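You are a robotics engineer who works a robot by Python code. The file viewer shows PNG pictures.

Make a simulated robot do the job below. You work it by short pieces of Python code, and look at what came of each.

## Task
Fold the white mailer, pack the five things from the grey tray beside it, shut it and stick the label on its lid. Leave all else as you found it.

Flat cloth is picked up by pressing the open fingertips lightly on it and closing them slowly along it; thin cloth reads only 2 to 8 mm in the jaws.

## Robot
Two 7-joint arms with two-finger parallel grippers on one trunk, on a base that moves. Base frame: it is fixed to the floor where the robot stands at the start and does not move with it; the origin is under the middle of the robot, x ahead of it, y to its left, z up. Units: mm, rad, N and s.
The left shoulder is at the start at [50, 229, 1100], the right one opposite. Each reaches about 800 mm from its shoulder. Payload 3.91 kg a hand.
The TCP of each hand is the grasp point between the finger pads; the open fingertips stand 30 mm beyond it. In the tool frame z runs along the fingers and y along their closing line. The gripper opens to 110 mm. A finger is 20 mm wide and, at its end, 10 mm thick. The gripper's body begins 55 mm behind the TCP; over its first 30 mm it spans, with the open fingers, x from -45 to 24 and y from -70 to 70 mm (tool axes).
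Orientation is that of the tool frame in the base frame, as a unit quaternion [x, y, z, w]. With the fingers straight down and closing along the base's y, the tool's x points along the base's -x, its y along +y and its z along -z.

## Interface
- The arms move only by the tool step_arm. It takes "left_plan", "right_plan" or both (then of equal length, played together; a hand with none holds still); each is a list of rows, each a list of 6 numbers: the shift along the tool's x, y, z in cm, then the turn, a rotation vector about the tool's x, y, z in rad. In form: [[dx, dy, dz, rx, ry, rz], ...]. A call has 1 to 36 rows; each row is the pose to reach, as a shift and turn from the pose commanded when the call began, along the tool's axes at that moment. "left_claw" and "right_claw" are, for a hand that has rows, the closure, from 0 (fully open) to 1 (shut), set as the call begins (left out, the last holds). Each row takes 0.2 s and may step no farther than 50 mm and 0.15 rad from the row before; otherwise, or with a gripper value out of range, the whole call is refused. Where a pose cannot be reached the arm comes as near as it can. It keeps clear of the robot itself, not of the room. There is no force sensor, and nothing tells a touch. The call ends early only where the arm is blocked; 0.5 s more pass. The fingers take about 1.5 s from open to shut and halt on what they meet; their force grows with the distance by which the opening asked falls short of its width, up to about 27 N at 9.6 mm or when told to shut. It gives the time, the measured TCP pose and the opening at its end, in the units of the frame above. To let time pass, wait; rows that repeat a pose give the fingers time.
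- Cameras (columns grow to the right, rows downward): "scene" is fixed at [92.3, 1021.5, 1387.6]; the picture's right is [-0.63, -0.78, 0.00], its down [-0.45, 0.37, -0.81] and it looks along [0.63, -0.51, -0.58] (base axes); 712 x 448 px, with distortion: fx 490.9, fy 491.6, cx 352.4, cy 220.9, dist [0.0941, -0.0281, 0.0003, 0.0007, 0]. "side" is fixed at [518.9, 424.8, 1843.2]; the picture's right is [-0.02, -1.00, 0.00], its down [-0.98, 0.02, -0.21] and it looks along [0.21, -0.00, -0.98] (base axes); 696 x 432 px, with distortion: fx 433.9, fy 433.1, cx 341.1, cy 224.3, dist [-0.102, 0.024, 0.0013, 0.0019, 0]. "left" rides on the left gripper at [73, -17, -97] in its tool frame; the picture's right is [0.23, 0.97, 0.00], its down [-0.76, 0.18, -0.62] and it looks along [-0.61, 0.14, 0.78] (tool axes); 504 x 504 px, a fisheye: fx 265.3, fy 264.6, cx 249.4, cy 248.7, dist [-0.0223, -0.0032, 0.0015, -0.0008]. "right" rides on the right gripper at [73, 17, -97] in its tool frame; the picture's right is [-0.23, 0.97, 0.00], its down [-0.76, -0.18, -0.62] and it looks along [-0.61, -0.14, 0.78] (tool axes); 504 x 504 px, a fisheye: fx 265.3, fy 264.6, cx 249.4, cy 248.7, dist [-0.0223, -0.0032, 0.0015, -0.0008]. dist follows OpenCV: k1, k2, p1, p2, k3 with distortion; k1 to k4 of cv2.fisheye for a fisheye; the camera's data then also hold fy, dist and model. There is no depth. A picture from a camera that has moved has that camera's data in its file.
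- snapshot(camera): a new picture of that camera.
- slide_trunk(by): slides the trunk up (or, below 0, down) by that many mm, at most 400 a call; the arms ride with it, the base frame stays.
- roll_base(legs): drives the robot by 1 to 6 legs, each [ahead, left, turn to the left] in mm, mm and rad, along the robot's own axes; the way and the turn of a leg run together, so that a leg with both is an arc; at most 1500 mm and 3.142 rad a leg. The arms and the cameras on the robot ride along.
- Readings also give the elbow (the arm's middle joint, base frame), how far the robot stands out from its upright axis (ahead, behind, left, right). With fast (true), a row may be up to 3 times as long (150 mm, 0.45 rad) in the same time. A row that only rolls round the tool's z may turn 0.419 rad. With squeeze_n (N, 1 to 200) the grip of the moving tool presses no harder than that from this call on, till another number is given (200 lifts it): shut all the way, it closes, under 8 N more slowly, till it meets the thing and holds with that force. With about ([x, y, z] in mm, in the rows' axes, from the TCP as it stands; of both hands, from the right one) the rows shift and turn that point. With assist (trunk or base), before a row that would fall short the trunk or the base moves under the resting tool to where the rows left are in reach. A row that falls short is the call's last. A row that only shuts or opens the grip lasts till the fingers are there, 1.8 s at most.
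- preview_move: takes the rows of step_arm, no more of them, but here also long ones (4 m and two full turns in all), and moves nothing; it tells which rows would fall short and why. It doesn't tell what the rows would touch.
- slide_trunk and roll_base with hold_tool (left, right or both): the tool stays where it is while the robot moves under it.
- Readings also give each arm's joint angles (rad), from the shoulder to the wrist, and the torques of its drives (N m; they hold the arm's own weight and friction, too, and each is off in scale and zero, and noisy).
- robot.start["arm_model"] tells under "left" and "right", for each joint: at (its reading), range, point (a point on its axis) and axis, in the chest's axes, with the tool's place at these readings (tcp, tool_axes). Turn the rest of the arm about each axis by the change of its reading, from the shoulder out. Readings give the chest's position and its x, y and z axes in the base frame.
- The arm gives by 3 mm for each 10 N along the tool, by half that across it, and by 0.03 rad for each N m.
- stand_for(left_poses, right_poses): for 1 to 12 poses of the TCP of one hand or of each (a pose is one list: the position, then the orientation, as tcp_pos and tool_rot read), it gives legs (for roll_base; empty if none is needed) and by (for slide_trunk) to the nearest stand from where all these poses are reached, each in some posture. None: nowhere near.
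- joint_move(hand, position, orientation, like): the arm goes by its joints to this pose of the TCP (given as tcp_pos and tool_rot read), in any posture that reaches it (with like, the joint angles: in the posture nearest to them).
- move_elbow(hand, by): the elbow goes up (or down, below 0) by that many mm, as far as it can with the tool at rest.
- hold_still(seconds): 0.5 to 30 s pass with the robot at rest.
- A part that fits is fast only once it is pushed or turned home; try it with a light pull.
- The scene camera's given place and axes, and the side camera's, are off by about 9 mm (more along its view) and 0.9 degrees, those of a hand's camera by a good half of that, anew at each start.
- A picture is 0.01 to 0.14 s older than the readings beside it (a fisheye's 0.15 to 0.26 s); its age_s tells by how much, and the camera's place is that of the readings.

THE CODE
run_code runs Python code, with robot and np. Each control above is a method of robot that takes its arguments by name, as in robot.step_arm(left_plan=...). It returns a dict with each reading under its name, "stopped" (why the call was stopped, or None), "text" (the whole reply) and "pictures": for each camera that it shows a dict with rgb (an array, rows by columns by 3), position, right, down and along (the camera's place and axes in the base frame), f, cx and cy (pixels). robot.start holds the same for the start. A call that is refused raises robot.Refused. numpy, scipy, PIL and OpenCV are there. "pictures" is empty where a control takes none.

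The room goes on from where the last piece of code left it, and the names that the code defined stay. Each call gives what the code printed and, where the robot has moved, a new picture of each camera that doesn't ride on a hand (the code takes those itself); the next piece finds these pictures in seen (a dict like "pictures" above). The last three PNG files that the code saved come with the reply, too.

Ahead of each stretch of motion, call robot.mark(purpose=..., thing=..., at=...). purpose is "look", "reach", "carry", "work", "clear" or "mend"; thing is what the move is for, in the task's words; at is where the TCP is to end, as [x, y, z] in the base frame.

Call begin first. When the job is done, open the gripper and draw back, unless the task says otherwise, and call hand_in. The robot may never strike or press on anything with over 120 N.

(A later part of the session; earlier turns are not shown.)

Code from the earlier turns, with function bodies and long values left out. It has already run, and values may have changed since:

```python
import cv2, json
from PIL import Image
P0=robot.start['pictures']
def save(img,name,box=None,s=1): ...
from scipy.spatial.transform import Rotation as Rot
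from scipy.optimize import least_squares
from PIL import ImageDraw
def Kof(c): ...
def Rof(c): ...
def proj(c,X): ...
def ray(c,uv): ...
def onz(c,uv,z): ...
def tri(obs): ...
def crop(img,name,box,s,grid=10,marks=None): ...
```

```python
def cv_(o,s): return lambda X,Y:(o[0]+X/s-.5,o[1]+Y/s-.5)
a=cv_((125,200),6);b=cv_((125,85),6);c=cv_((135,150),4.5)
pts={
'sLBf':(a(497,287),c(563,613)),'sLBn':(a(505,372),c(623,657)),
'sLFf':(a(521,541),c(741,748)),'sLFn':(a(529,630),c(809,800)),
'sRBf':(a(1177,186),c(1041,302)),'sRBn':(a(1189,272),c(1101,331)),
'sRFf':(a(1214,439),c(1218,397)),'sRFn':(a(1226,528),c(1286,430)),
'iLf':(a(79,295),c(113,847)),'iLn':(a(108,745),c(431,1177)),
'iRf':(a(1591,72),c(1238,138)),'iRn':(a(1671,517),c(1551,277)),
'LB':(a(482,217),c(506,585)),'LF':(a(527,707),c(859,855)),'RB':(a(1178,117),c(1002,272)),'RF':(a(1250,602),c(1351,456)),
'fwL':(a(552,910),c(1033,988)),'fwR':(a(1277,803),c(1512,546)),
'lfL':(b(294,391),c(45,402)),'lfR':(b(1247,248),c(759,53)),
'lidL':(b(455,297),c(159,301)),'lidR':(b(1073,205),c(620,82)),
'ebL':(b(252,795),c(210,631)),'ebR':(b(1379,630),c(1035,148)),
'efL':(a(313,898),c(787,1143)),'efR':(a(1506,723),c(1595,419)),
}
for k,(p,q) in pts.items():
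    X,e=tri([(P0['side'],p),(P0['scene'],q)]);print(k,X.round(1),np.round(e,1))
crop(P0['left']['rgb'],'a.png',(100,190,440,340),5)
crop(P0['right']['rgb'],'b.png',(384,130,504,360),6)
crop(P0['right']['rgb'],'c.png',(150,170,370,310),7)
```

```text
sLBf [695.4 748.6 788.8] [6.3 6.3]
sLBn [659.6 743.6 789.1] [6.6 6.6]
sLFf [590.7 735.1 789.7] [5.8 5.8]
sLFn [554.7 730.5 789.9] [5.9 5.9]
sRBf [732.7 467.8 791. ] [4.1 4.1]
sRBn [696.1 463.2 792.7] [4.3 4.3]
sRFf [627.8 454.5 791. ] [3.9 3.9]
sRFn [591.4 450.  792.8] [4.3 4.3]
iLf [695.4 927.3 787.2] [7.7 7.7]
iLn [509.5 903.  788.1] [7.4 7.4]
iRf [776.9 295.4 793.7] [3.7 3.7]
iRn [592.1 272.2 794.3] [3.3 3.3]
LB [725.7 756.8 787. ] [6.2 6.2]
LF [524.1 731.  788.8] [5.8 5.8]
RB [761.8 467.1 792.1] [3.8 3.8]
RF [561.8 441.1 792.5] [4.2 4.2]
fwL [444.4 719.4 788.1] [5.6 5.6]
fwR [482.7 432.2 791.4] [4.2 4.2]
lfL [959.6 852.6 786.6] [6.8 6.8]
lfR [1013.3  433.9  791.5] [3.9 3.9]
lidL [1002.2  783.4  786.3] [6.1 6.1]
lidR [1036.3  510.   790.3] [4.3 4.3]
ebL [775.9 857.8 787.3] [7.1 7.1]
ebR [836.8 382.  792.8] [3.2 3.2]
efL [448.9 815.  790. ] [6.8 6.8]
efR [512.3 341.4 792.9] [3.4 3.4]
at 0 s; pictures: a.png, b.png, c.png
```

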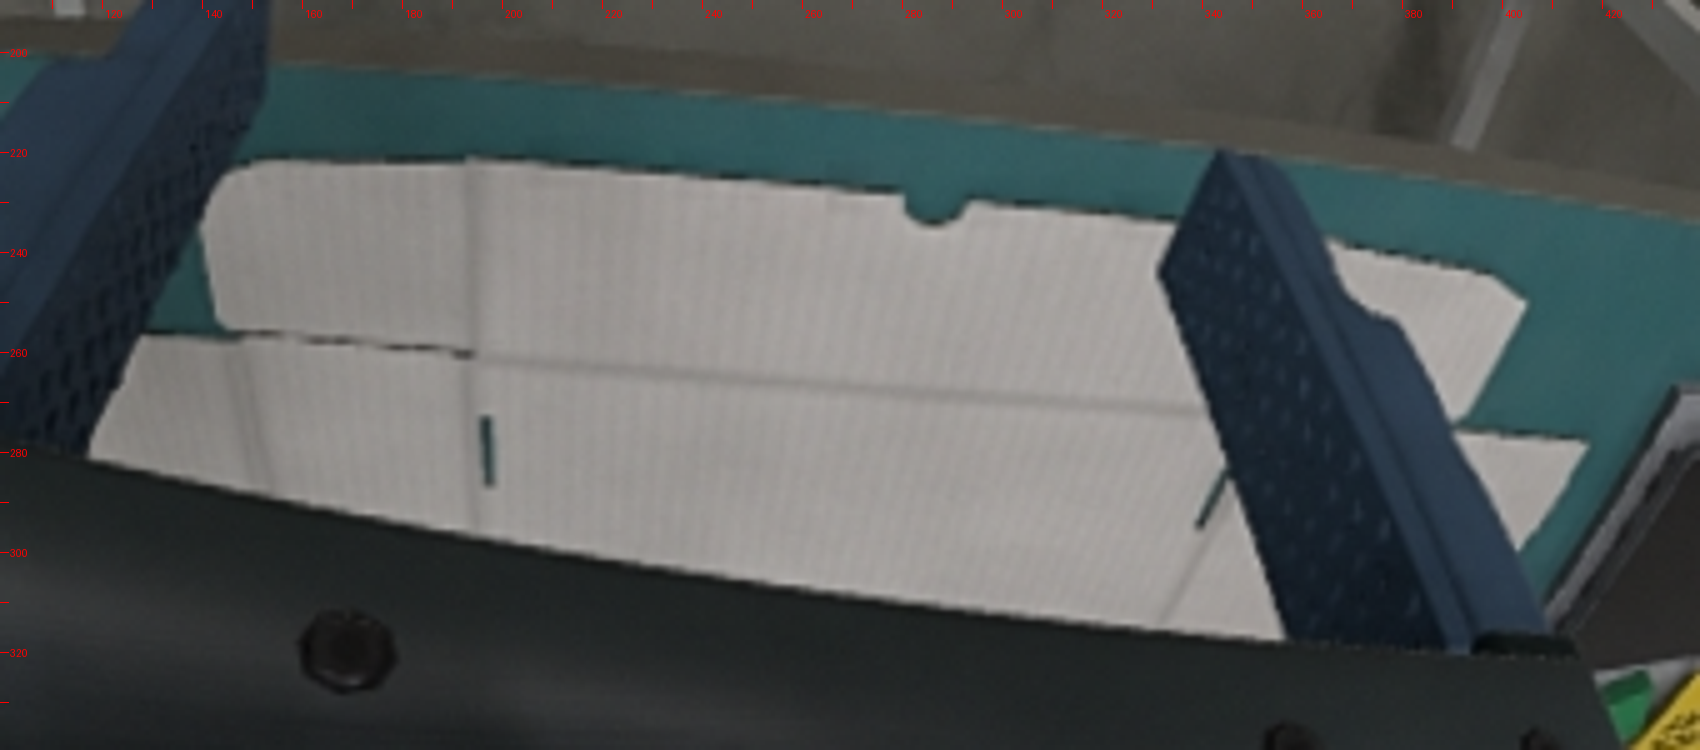

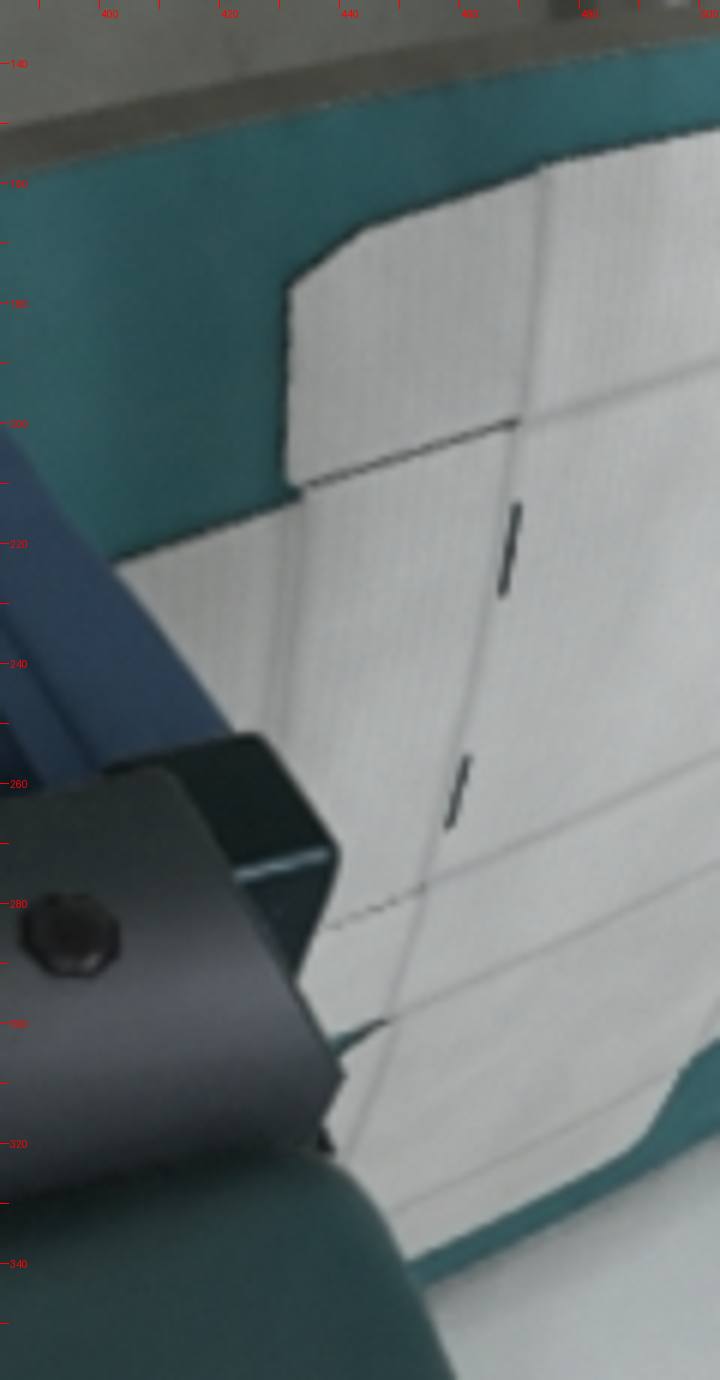

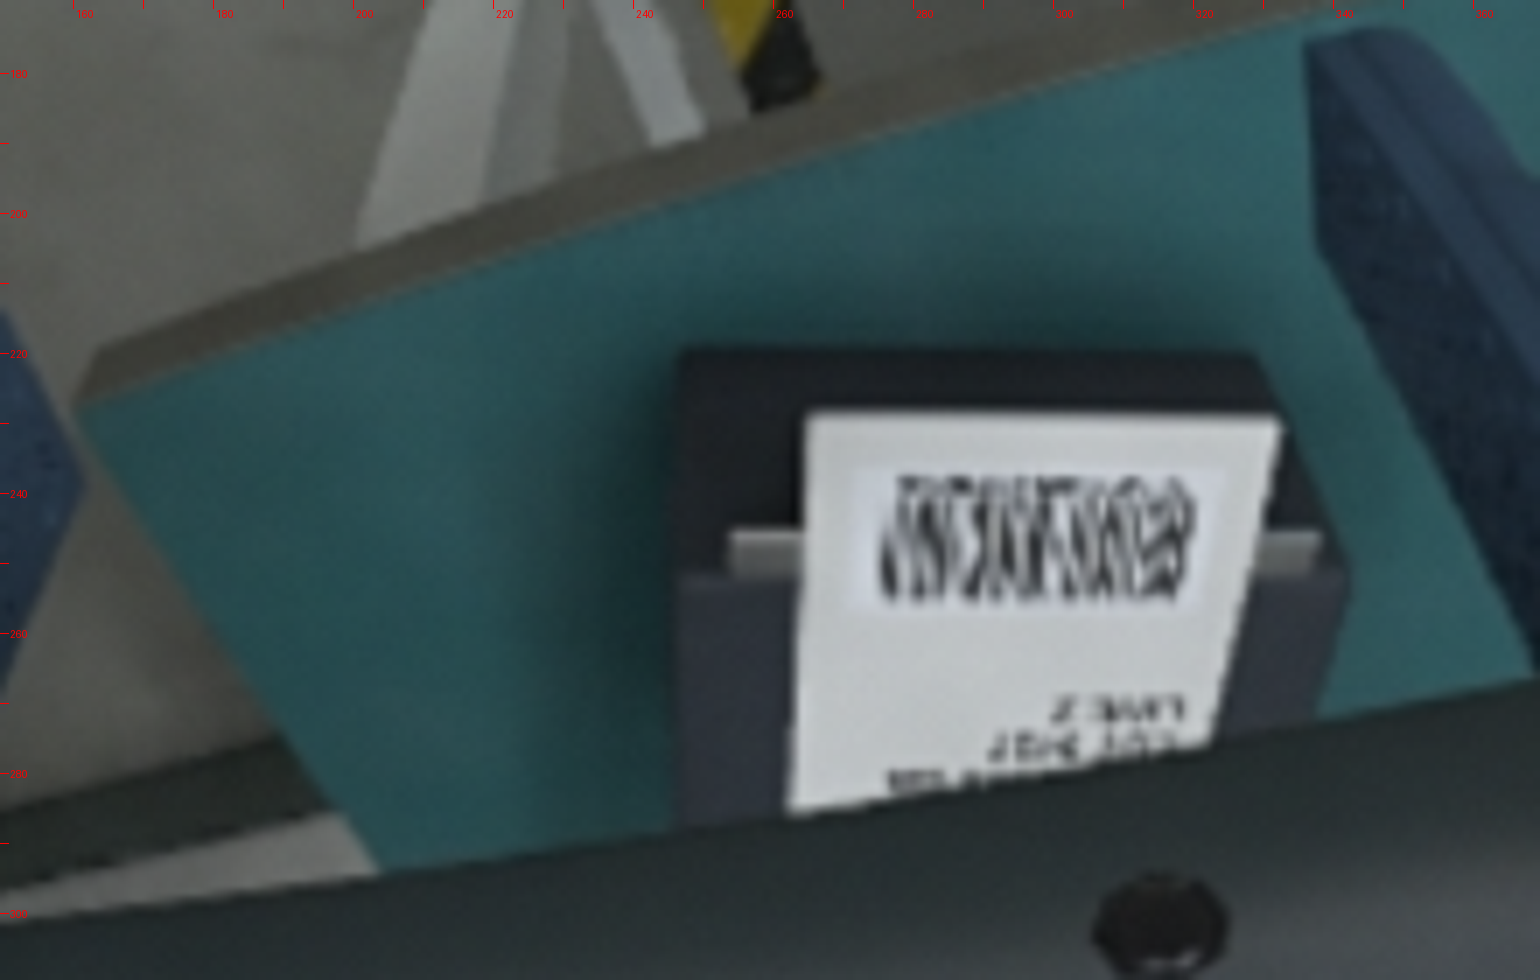

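```python
l=cv_((100,190),5);r=cv_((384,130),6)
obs=[]
for k,(p,q) in pts.items(): obs+= [('side',k,p),('scene',k,q)]
for k,p in dict(fwR=l(468,158),RF=l(473,354),sRFn=l(486,417),sRFf=l(490,487),sLFf=l(1199,528),efL=l(1527,302),iLn=l(1589,442)).items(): obs.append(('left',k,p))
for k,p in dict(efR=r(290,287),fwR=r(540,165),RF=r(518,422),sRFn=r(517,504),sRFf=r(503,596),sRBn=r(467,757),sRBf=r(449,828),RB=r(425,887)).items(): obs.append(('right',k,p))
names=list(pts)
X0=np.array([tri([(P0['side'],p),(P0['scene'],q)])[0] for p,q in pts.values()])
cams=['side','scene','left','right']
def adj(c,d):
    c=dict(c);R=Rof(c);R2=Rot.from_rotvec(d[3:]).as_matrix().T@R
    c['position']=c['position']+R.T@d[:3];c['right'],c['down'],c['along']=R2;return c
sig={'side':(5,5,9,.009,.009,.009),'scene':(5,5,9,.009,.009,.009),'left':(3,3,4,.005,.005,.005),'right':(3,3,4,.005,.005,.005)}
def res(x):
    z=x[24];XY=x[25:].reshape(-1,2);out=[]
    C={k:adj(P0[k],x[6*i:6*i+6]) for i,k in enumerate(cams)}
    for cn,k,p in obs:
        out+=list((proj(C[cn],[*XY[names.index(k)],z])[0]-p)/.35)
    for i,k in enumerate(cams): out+=list(x[6*i:6*i+6]/sig[k])
    return np.array(out)
x0=np.r_[np.zeros(24),790,X0[:,:2].ravel()]
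s=least_squares(res,x0,x_scale=np.r_[np.tile([1,1,1,.001,.001,.001],4),np.ones(1+2*len(names))])
print(s.cost,len(s.fun)); print(s.x[:24].reshape(4,6)); print('z',s.x[24])
cov=np.linalg.inv(s.jac.T@s.jac);print(np.sqrt(np.diag(cov))[24:29])
XY=dict(zip(names,s.x[25:].reshape(-1,2)))
DC={k:s.x[6*i:6*i+6].copy() for i,k in enumerate(cams)}
ctr=(XY['LB']+XY['LF']+XY['RB']+XY['RF'])/4
ey=(XY['iLf']+XY['iLn']-XY['iRf']-XY['iRn']);ey/=np.linalg.norm(ey);ex=np.array([ey[1],-ey[0]])
print(ctr,ex,np.degrees(np.arctan2(ex[1],ex[0])))
for k in names: print(k,XY[k].round(1),np.round([(XY[k]-ctr)@ex,(XY[k]-ctr)@ey],1))
```

```text
15.880225571659254 158
[[-0.698  0.143  7.278 -0.008  0.008 -0.   ]
 [-3.017 -0.855 -1.675 -0.012  0.004  0.01 ]
 [-0.584 -0.143 -0.986 -0.     0.003 -0.   ]
 [-0.508 -0.267 -0.602 -0.001  0.002 -0.002]]
z 774.7910661762558
[3.672 3.716 3.597 3.53  3.522]
[640.66  595.556] [0.992 0.125] 7.194593033784407
sLBf [693.5 746.2] [ 71.3 142.9]
sLBn [657.6 741.3] [ 35.  142.5]
sLFf [588.7 733. ] [-34.4 142.9]
sLFn [552.5 728.5] [-70.8 142.9]
sRBf [729.9 463.1] [  71.9 -142.6]
sRBn [694.  457.9] [  35.7 -143.2]
sRFf [624.6 449.8] [ -34.2 -142.6]
sRFn [588.5 444.6] [ -70.7 -143.2]
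iLf [694. 926.] [ 94.3 321.2]
iLn [507.6 902.6] [-93.5 321.3]
iRf [774.5 288.2] [  94.2 -321.7]
iRn [588.2 264.5] [ -93.5 -321.9]
LB [722.9 754.7] [101.5 147.6]
LF [521.4 729.3] [-101.6  147.6]
RB [759.8 462. ] [ 101.5 -147.4]
RF [558.6 436.3] [-101.4 -147.8]
fwL [440.6 718.1] [-183.1  146.7]
fwR [477.9 427.1] [-182.6 -146.8]
lfL [956.8 849.6] [345.5 212.4]
lfR [1011.4  428.4] [ 346.9 -212.3]
lidL [998.7 780.1] [378.3 138.2]
lidR [1034.   505.1] [ 378.9 -139. ]
ebL [774.  855.7] [164.9 241.4]
ebR [835.  375.9] [ 165.3 -242.3]
efL [446.5 814.1] [-165.2  241.2]
efR [507.4 335.5] [-164.7 -241.3]
at 0 s; pictures: none, as the robot has not moved
```

```python
ZB=s.x[24]
def fix(c,name): return adj(c,DC[name])
C0={k:fix(P0[k],k) for k in cams}
EX=np.r_[ex,0];EY=np.r_[ey,0];EZ=np.array([0,0,1.]);O=np.r_[ctr,ZB]
def ortho(c,name,xr,yr,z=0,sc=2.5,O=None,EX=None,EY=None,grid=20):
    g=globals();O=g['O'] if O is None else O;EX=g['EX'] if EX is None else EX;EY=g['EY'] if EY is None else EY
    xs=np.arange(xr[1],xr[0],-1/sc);ys=np.arange(yr[1],yr[0],-1/sc)
    XX,YY=np.meshgrid(xs,ys,indexing='ij')
    Pw=O+XX.reshape(-1,1)*EX+YY.reshape(-1,1)*EY+z*EZ
    uv=proj(c,Pw).astype(np.float32).reshape(len(xs),len(ys),2)
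    im=Image.fromarray(cv2.remap(c['rgb'],uv[...,0],uv[...,1],cv2.INTER_CUBIC));d=ImageDraw.Draw(im)
    for x in range(int(np.ceil(xr[0]/grid))*grid,int(xr[1]),grid):
        Y=(xr[1]-x)*sc;d.line([0,Y,10,Y],fill=(255,0,0));d.text((12,Y-5),str(x),fill=(255,0,0))
        for y in range(int(np.ceil(yr[0]/grid))*grid,int(yr[1]),grid):
            X=(yr[1]-y)*sc;d.point([X,Y],fill=(255,0,0));d.point([X+1,Y],fill=(255,0,0))
    for y in range(int(np.ceil(yr[0]/grid))*grid,int(yr[1]),grid):
        X=(yr[1]-y)*sc;d.line([X,0,X,10],fill=(255,0,0));d.text((X-8,12),str(y),fill=(255,0,0))
    im.save(name)
ortho(C0['scene'],'a.png',(-230,480),(-350,350),sc=2.2)
ortho(C0['side'],'b.png',(-260,560),(-760,660),sc=1.3,grid=40)
ortho(C0['scene'],'c.png',(-200,200),(100,360),sc=4,grid=10)
```

```text
at 0 s; pictures: a.png, b.png, c.png
```

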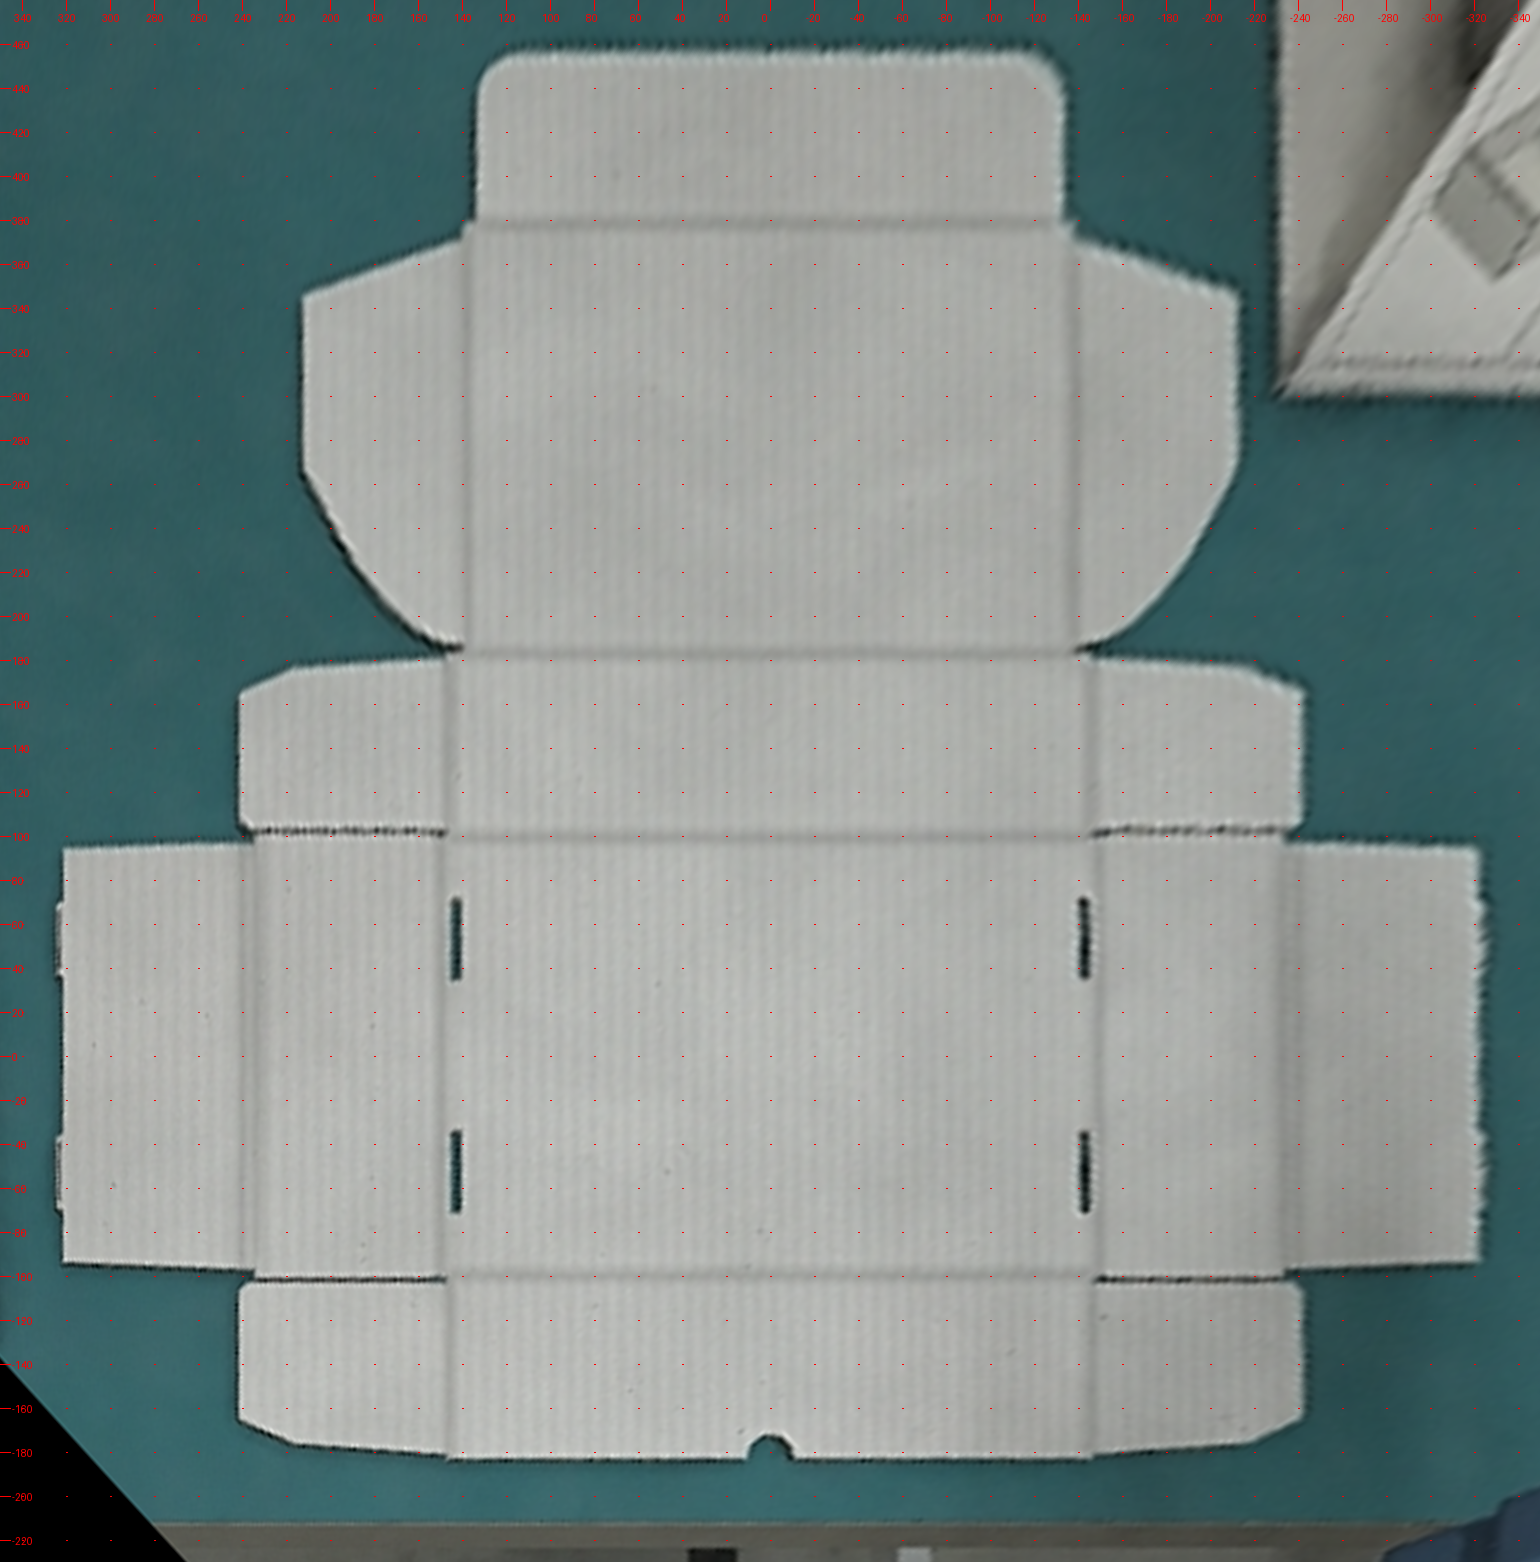

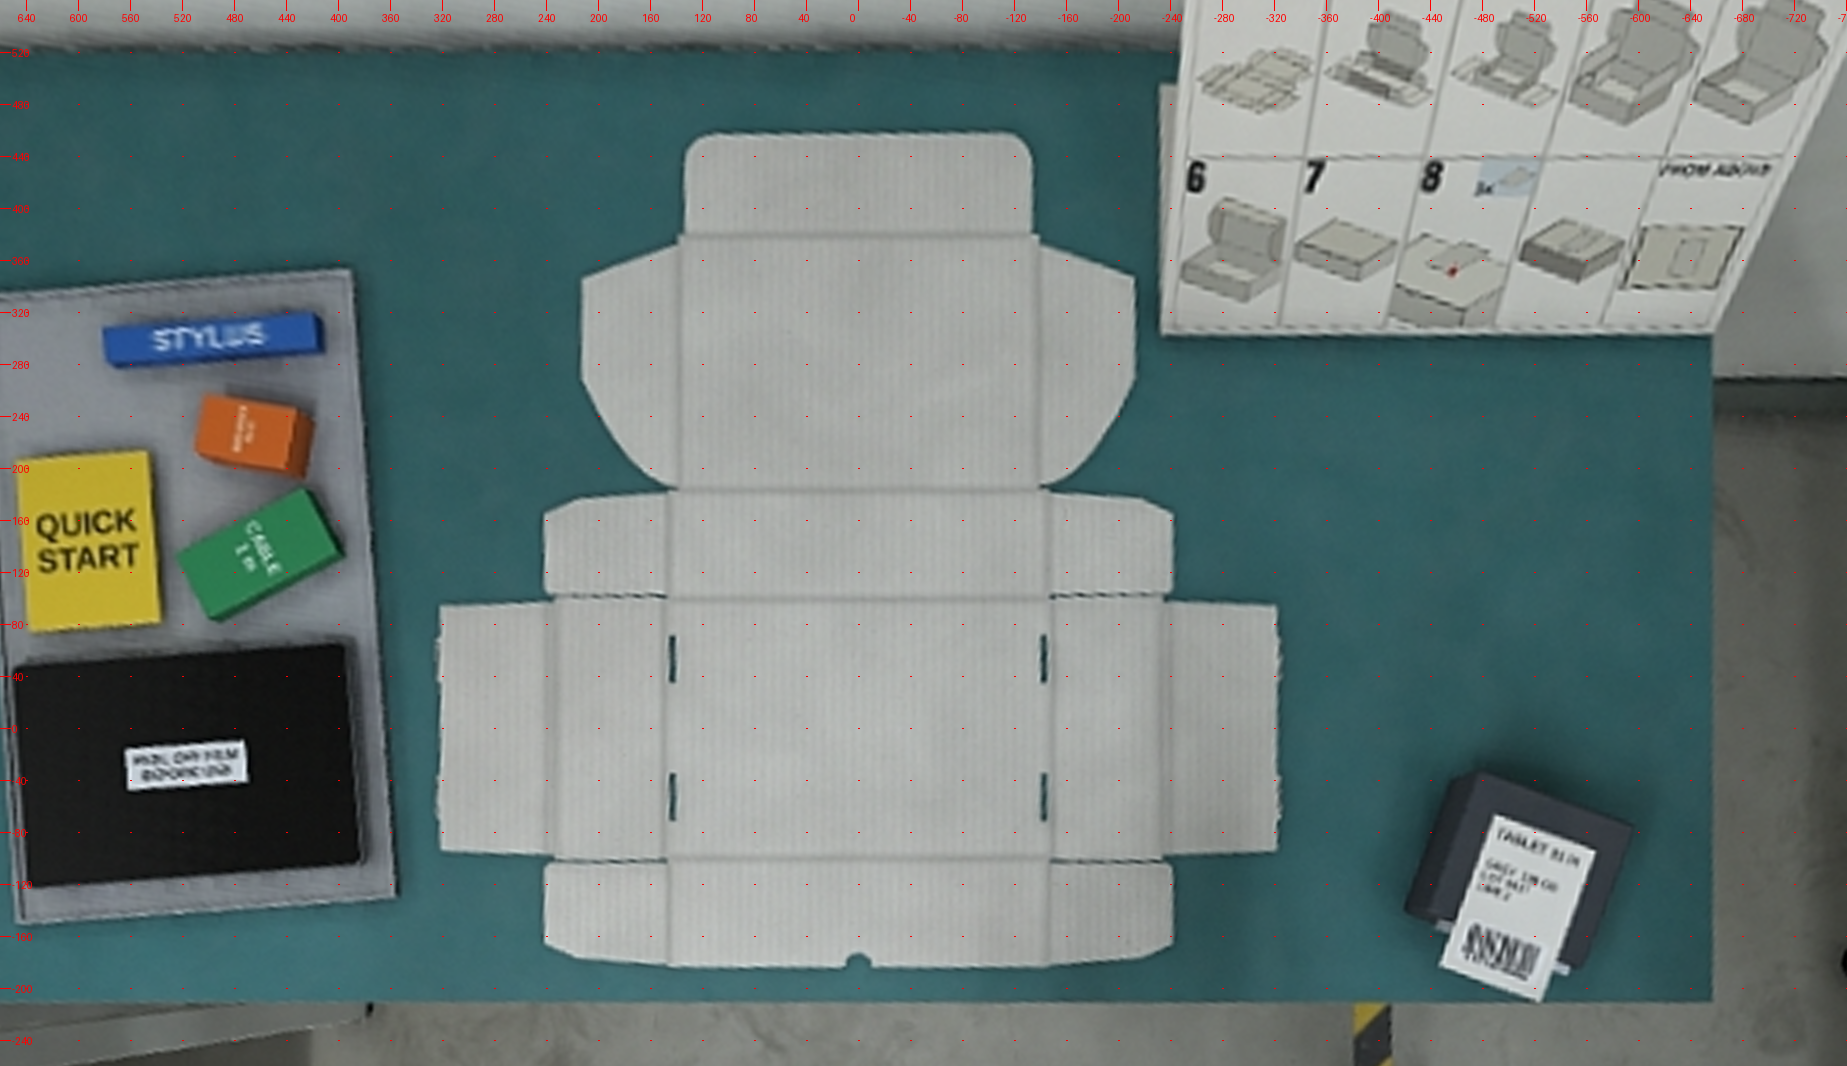

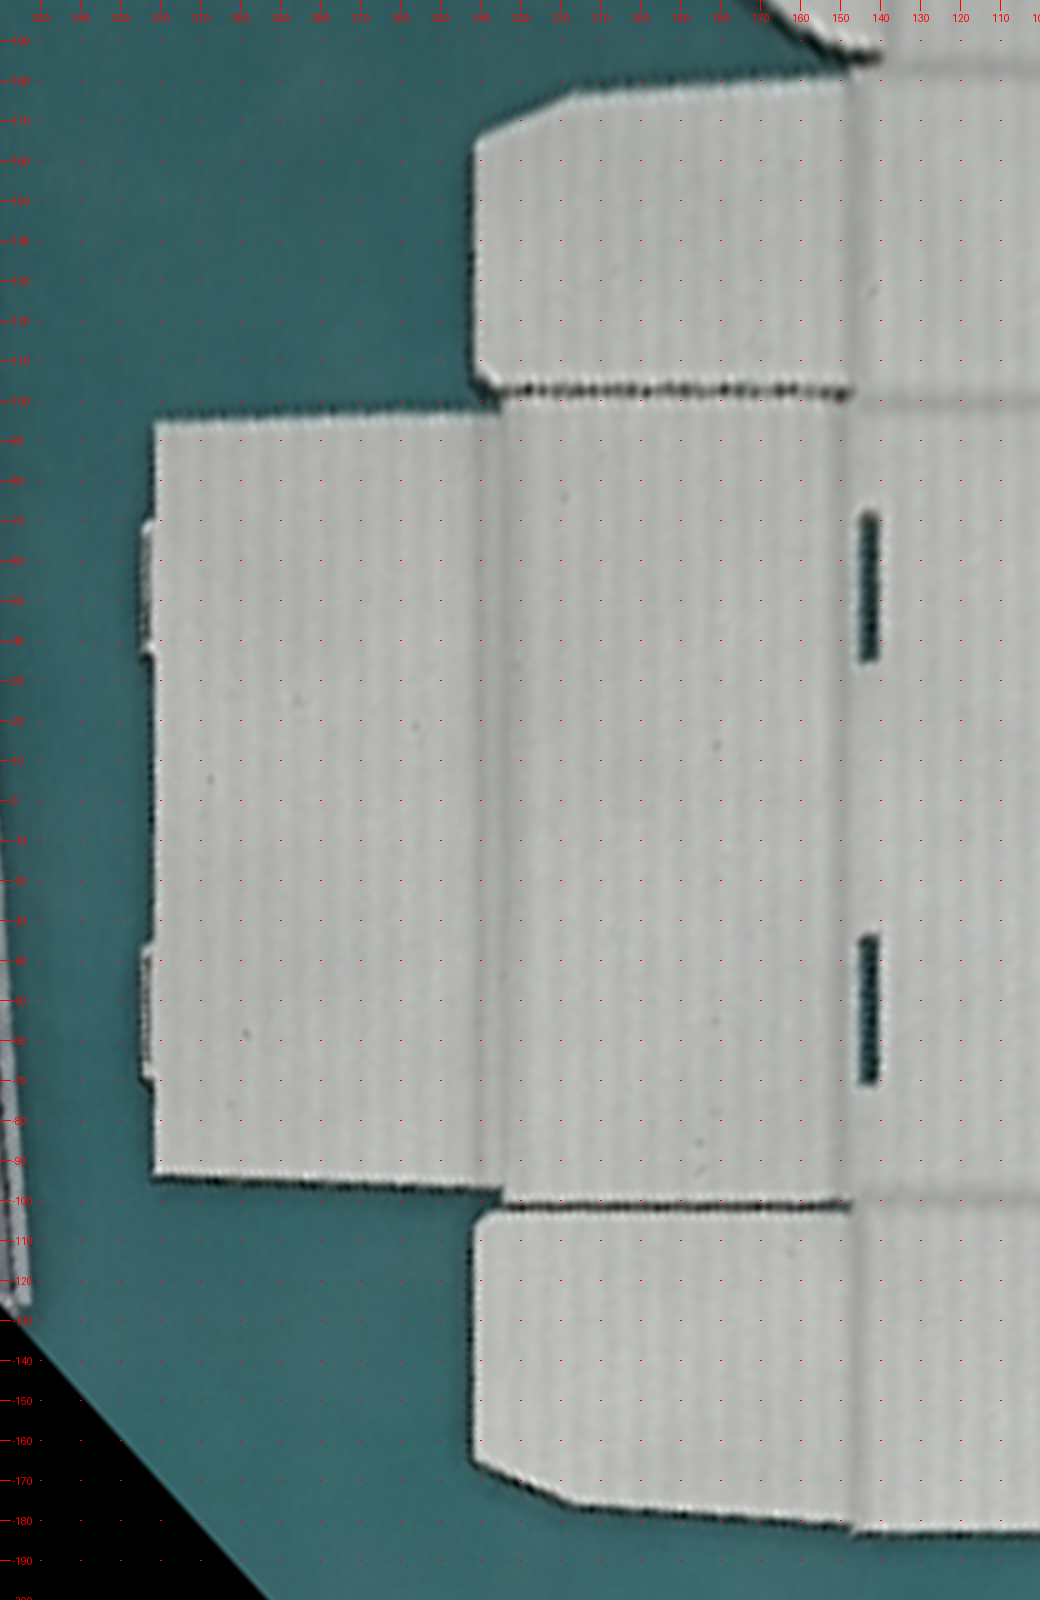

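```python
def toB(X): X=np.array(X,float)-O; return np.array([X@EX,X@EY,X@EZ]).T
def toW(b): b=np.array(b,float); return O+b[...,0:1]*EX+b[...,1:2]*EY+b[...,2:3]*EZ
for p in [(785,315),(842,285),(252,255),(965,335),(905,100),(870,280)]:
    print(p,toB(onz(C0['left'],(p[0]/2,p[1]/2),0)).round())
crop(P0['side']['rgb'],'a.png',(0,150,140,370),6.5)
crop(P0['scene']['rgb'],'b.png',(0,275,235,448),7)
crop(P0['left']['rgb'],'c.png',(400,250,504,360),11)
```

```text
(785, 315) [-155.  639. -775.]
(842, 285) [-275.  780. -775.]
(252, 255) [-156. -607. -775.]
(965, 335) [-285. 1330. -775.]
(905, 100) [-831.  848. -775.]
(870, 280) [-316.  866. -775.]
at 0 s; pictures: a.png, b.png, c.png
```

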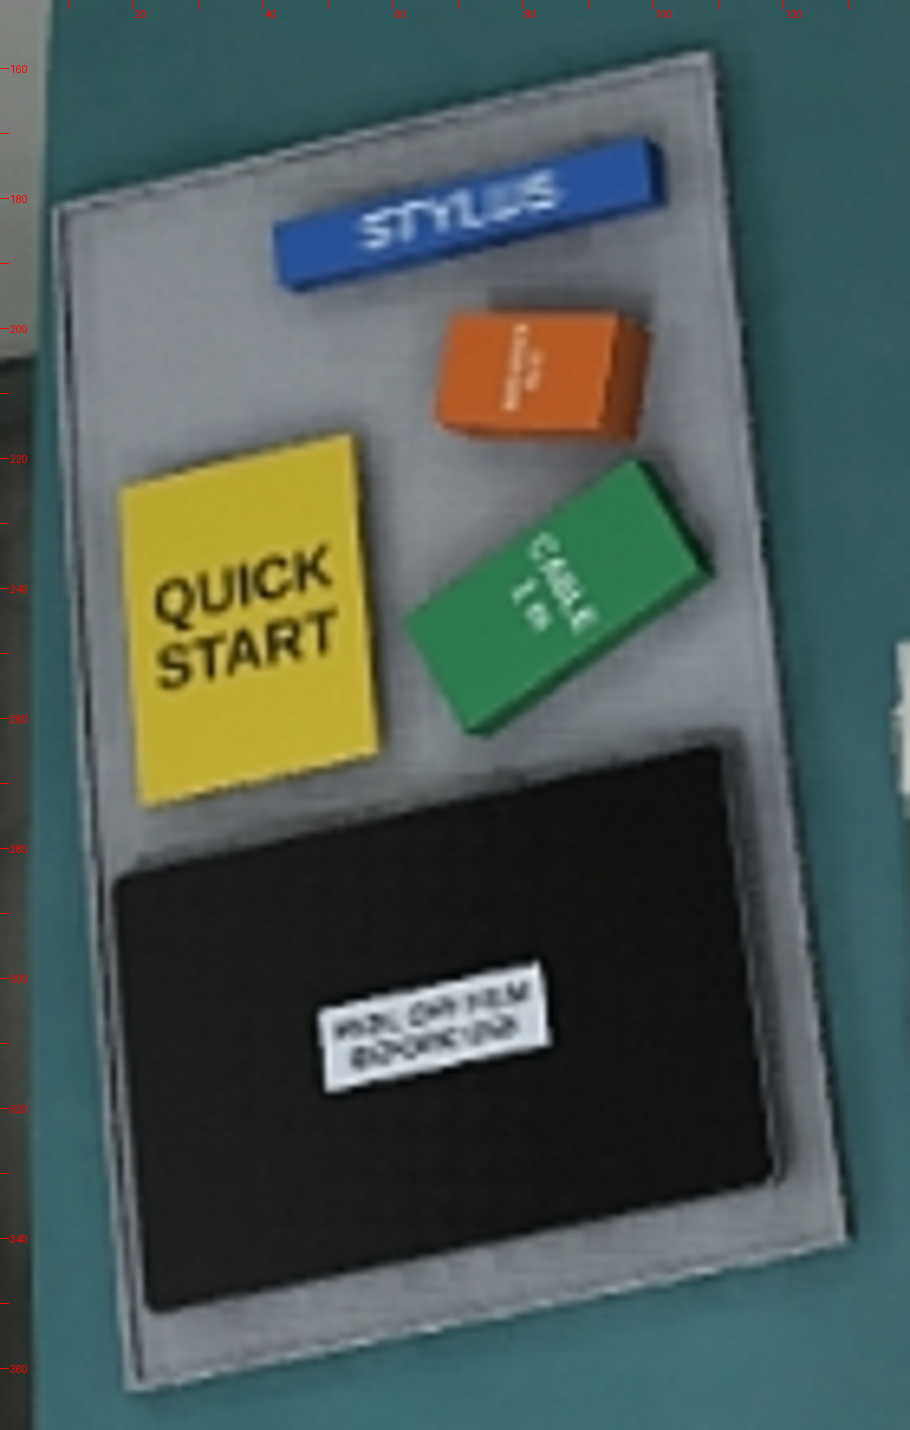

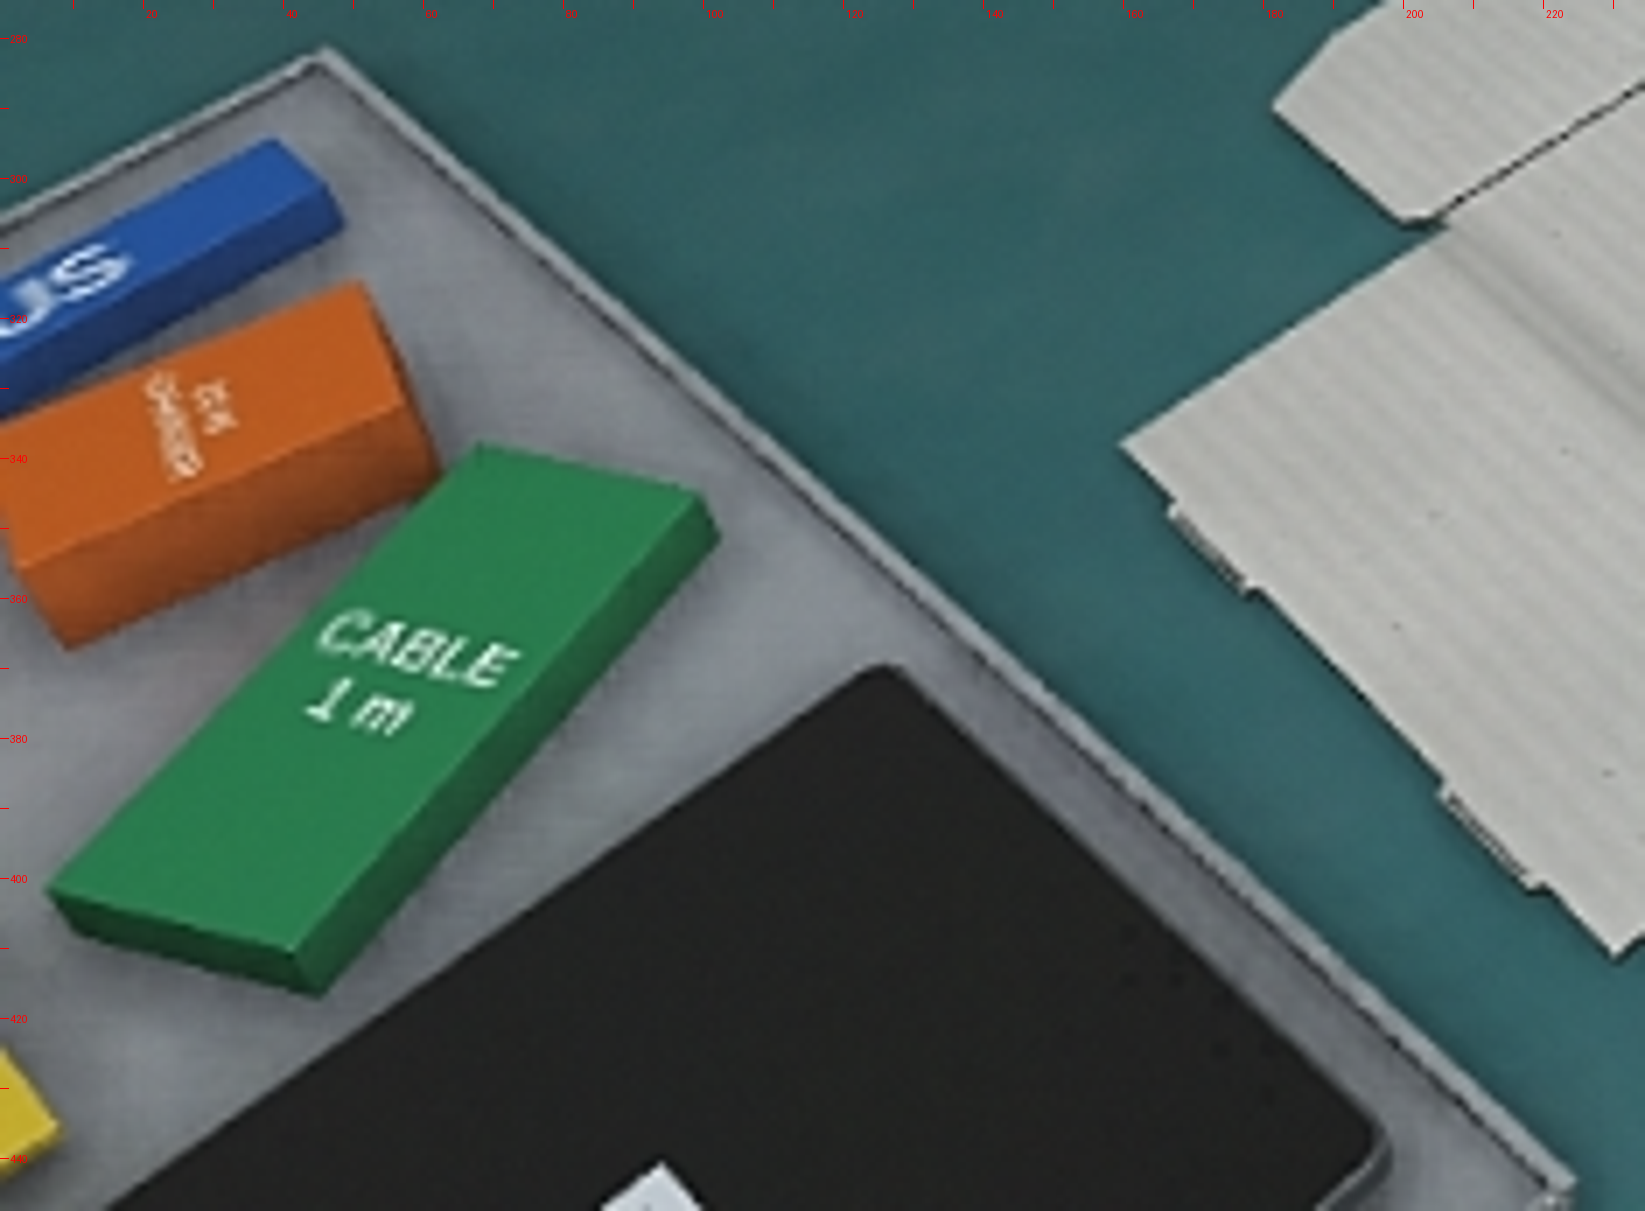

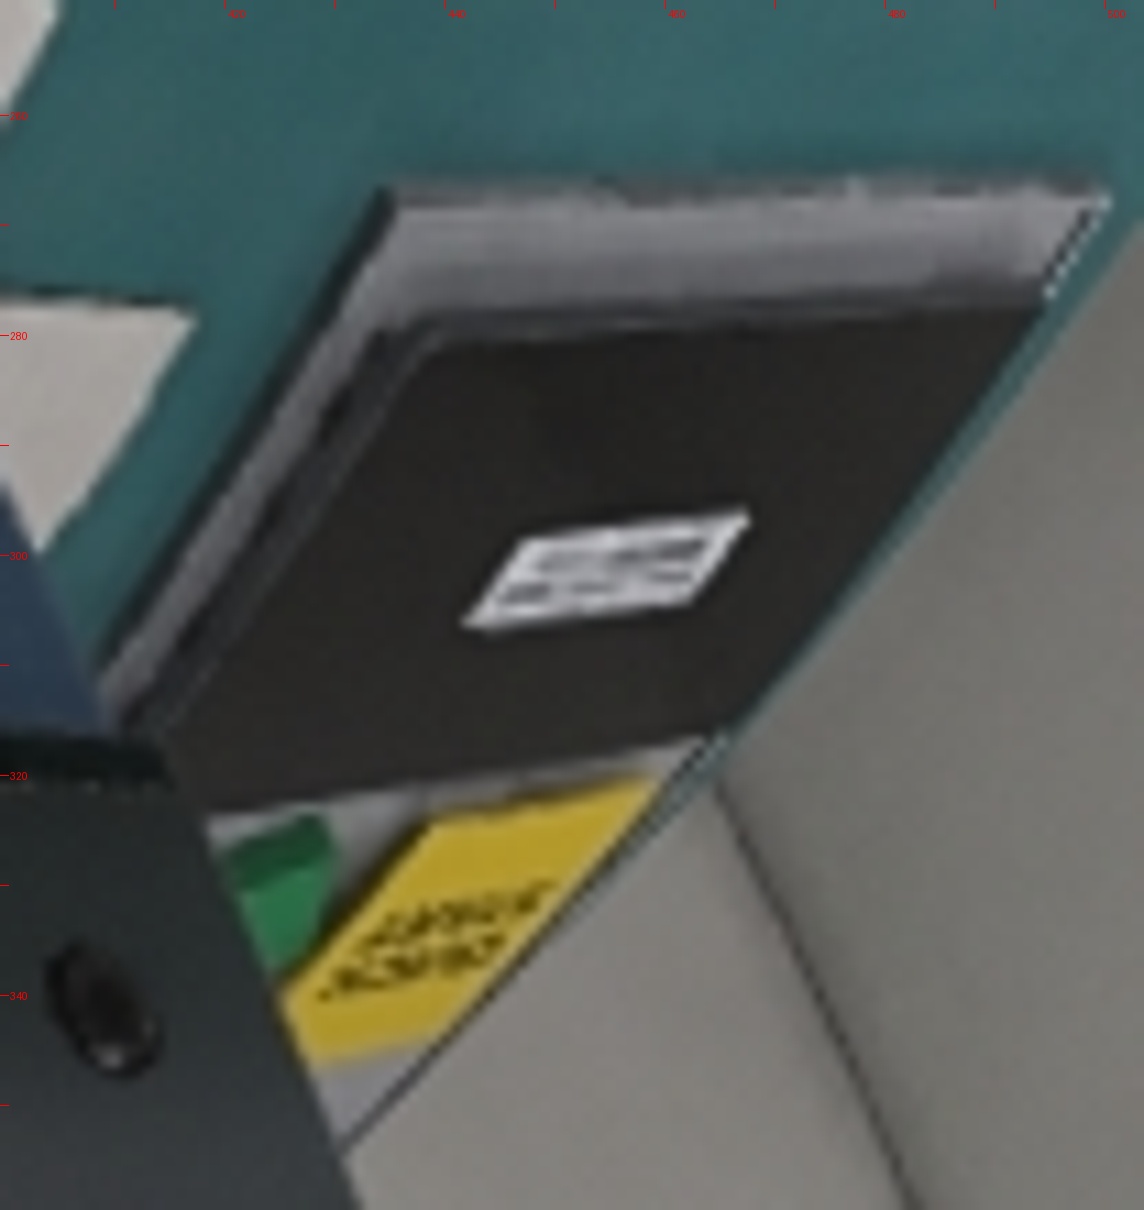

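```python
a=cv_((0,150),6.5);b=cv_((0,275),7);c=cv_((400,250),11)
S,SC,L_,R_=C0['side'],C0['scene'],C0['left'],C0['right']
def T(n,*o):
    X,e=tri(o);print(n,toB(X).round(1),np.round(e,1));return toB(X)
T('tray far right',(S,a(711,52)),(SC,b(325,46)))
T('tray near right',(S,a(846,1241)),(SC,b(1576,1182)),(L_,c(395,195)))
T('tray near left',(S,a(128,1391)),(L_,c(1112,200)))
T('tab far right',(S,a(718,742)),(SC,b(884,655)))
T('tab near right',(S,a(773,1182)),(SC,b(1385,1140)),(L_,c(430,350)))
T('tab near left',(S,a(147,1316)),(L_,c(1045,310)))
T('tab far left',(S,a(113,879)),(L_,c(722,735)))
T('sticker fr',(S,a(540,961)),(SC,b(662,1162)),(L_,c(462,628)))
T('sticker nl',(S,a(327,1093)),(L_,c(752,510)))
T('sticker fl',(S,a(318,1010)),(L_,c(692,602)))
T('qs nr',(S,a(378,750)),(SC,b(58,1125)),(L_,c(430,825)))
T('qs nl',(S,a(140,806)),(L_,c(660,778)))
T('cable',(S,a(636,459)),(SC,b(480,442)))
T('cable',(S,a(703,563)),(SC,b(698,492)))
T('cable',(S,a(470,731)),(SC,b(291,951)))
T('cable',(S,a(405,625)),(SC,b(47,888)))
T('cable bot',(S,a(716,572)),(SC,b(722,537)))
T('chg',(S,a(618,314)),(SC,b(358,281)))
T('chg',(S,a(599,428)),(SC,b(402,402)))
T('chg',(S,a(435,421)),(SC,b(19,570)))
T('chg bot',(S,a(635,441)),(SC,b(440,476)))
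T('sty',(S,a(643,137)),(SC,b(272,138)))
T('sty',(S,a(649,195)),(SC,b(324,180)))
T('sty bot',(S,a(667,204)),(SC,b(346,225)))
r=cv_((150,170),7);f=cv_((0,0),2.5)
T('lab near right',(S,f(1235,801)),(R_,r(808,415)))
T('lab near left',(S,f(1150,787)),(R_,r(1281,420)))
T('lab far left',(S,f(1169,662)),(SC,f(1277,383)))
T('lab far right',(S,f(1251,672)),(SC,f(1342,364)))
T('table corner',(S,f(1361,778)),(R_,r(78,408)))
```

```text
tray far right [350.1 387.7   6.1] [0.7 0.7]
tray near right [-129.2  354.1    3.5] [0.8 1.  1.1]
tray near left [-149.5  640.5    8.8] [0.7 0.7]
tab far right [ 62.4 386.4  18.5] [0.4 0.4]
tab near right [-103.8  374.7   17.9] [0.8 0.8 1.4]
tab near left [-121.9  623.    19.5] [1.8 1.8]
tab far left [ 46.4 636.6  15.1] [2.9 2.9]
sticker fr [-10.3 462.3  16.1] [0.6 0.2 0.7]
sticker nl [-48.9 550.3  16.3] [0.5 0.5]
sticker fl [-17.3 551.5  18.4] [0.5 0.5]
qs nr [ 81.3 529.7  10.5] [0.7 0.6 0.7]
qs nl [ 73.1 631.5   9. ] [0.5 0.5]
cable [179.4 416.6  17.9] [0.5 0.5]
cable [134.3 391.7  15.3] [0.3 0.3]
cable [ 82.1 489.1  15.8] [0.7 0.7]
cable [127.3 513.7  18.6] [1. 1.]
cable bot [132.5 392.2   2.7] [0.7 0.7]
chg [236.  416.8  27.7] [0.1 0.1]
chg [190.3 424.6  29.5] [0.1 0.1]
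chg [203.7 492.8  27.9] [0.4 0.4]
chg bot [191.1 424.3   4.3] [0.7 0.7]
sty [312.6 410.7  16.7] [0.3 0.3]
sty [287.2 408.1  17.9] [0. 0.]
sty bot [288.1 408.5   2.6] [0.3 0.3]
lab near right [-205.3 -498.8   72.8] [1.7 1.7]
lab near left [-180.1 -425.4   73.9] [0.1 0.1]
lab far left [ -71.5 -465.4   74.7] [0. 0.]
lab far right [ -93.4 -541.7   71.3] [1.3 1.3]
table corner [-208.9 -659.3   -9.4] [1.7 1.7]
at 0 s; pictures: none, as the robot has not moved
```

```python
AM=robot.start['arm_model']
def fk(h,q,allp=False):
    m=AM[h];R=np.eye(3);t=np.zeros(3);ps=[]
    for i in range(7):
        ax=np.array(m['axis'][i]);ax=ax/np.linalg.norm(ax);p=np.array(m['point'][i])
        ps.append(R@p+t)
        Ri=Rot.from_rotvec(ax*(q[i]-m['at'][i])).as_matrix()
        t=R@(p-Ri@p)+t;R=R@Ri
    pos=R@np.array(m['tcp'])+t;Rt=R@np.array(m['tool_axes']).T
    return (pos,Rt,ps) if allp else (pos,Rt)
def jac(h,q):
    m=AM[h];R=np.eye(3);t=np.zeros(3);ps=[];axs=[]
    for i in range(7):
        ax=np.array(m['axis'][i]);ax=ax/np.linalg.norm(ax);p=np.array(m['point'][i])
        ps.append(R@p+t);axs.append(R@ax)
        Ri=Rot.from_rotvec(ax*(q[i]-m['at'][i])).as_matrix()
        t=R@(p-Ri@p)+t;R=R@Ri
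    pos=R@np.array(m['tcp'])+t;Rt=R@np.array(m['tool_axes']).T
    J=np.array([np.r_[np.cross(a,pos-p),a] for a,p in zip(axs,ps)]).T
    return pos,Rt,J,ps
def ik(h,pos,R,q0,it=80):
    q=np.array(q0,float);lo,hi=np.array(AM[h]['range']).T;mid=(lo+hi)/2
    W=np.diag([1/300]*3+[1]*3)
    for k in range(it):
        p,Rt,J,_=jac(h,q)
        e=np.r_[pos-p,Rot.from_matrix(R@Rt.T).as_rotvec()];e2=W@e;J2=W@J
        Jp=J2.T@np.linalg.inv(J2@J2.T+1e-3*np.eye(6))
        g=-((q-mid)/((hi-lo)/2))**5*.15
        dq=Jp@e2+(np.eye(7)-Jp@J2)@g*(k<it-10)
        n=np.abs(dq).max()
        if n>.25:dq*=.25/n
        q=np.clip(q+dq,lo,hi)
    p,Rt,J,ps=jac(h,q)
    return q,np.linalg.norm(pos-p),Rot.from_matrix(R@Rt.T).magnitude(),ps[3]
help(robot.step_arm) if False else None
print([m for m in dir(robot) if not m.startswith('_')])
r=robot.preview_move(left_plan=[[0,0,1,0,0,0]]);print(r['text'])
```

```text
['Refused', 'start']
every row is in reach
at 0 s; pictures: scene, side
```

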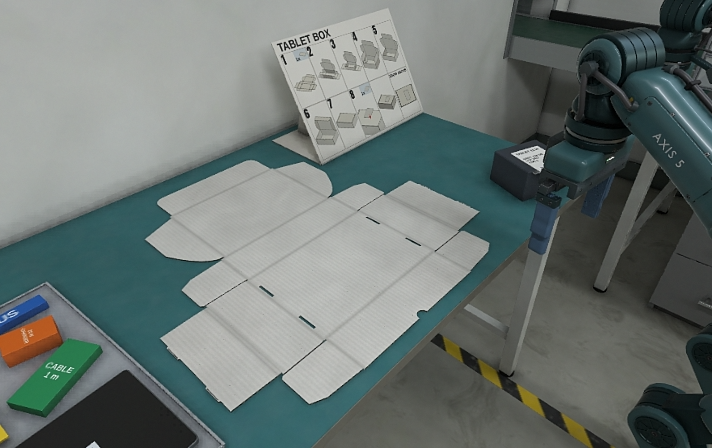

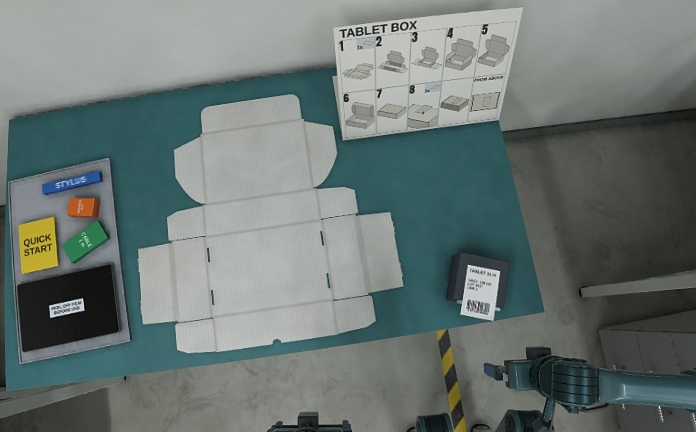

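```python
def pose_of(r,h): return np.array(r[h+'_tcp_pos'],float),Rot.from_quat(r[h+'_tool_rot']).as_matrix()
def tips(p,R,w):
    return np.array([p+R@np.array([x,sg*(w/2+y),z]) for sg in(1,-1) for x in(-10,10) for y in (0,10) for z in (30,0)])
p,R=pose_of(robot.start,'left')
crop(P0['scene']['rgb'],'a.png',(515,130,640,265),10,marks=proj(SC,tips(p,R,110)))
crop(P0['left']['rgb'],'b.png',(40,165,430,330),4.5,marks=proj(L_,tips(p,R,110)))
p,R=pose_of(robot.start,'right')
crop(P0['side']['rgb'],'c.png',(470,330,610,425),11,marks=proj(S,tips(p,R,110)))
```

```text
at 0 s; pictures: a.png, b.png, c.png
```

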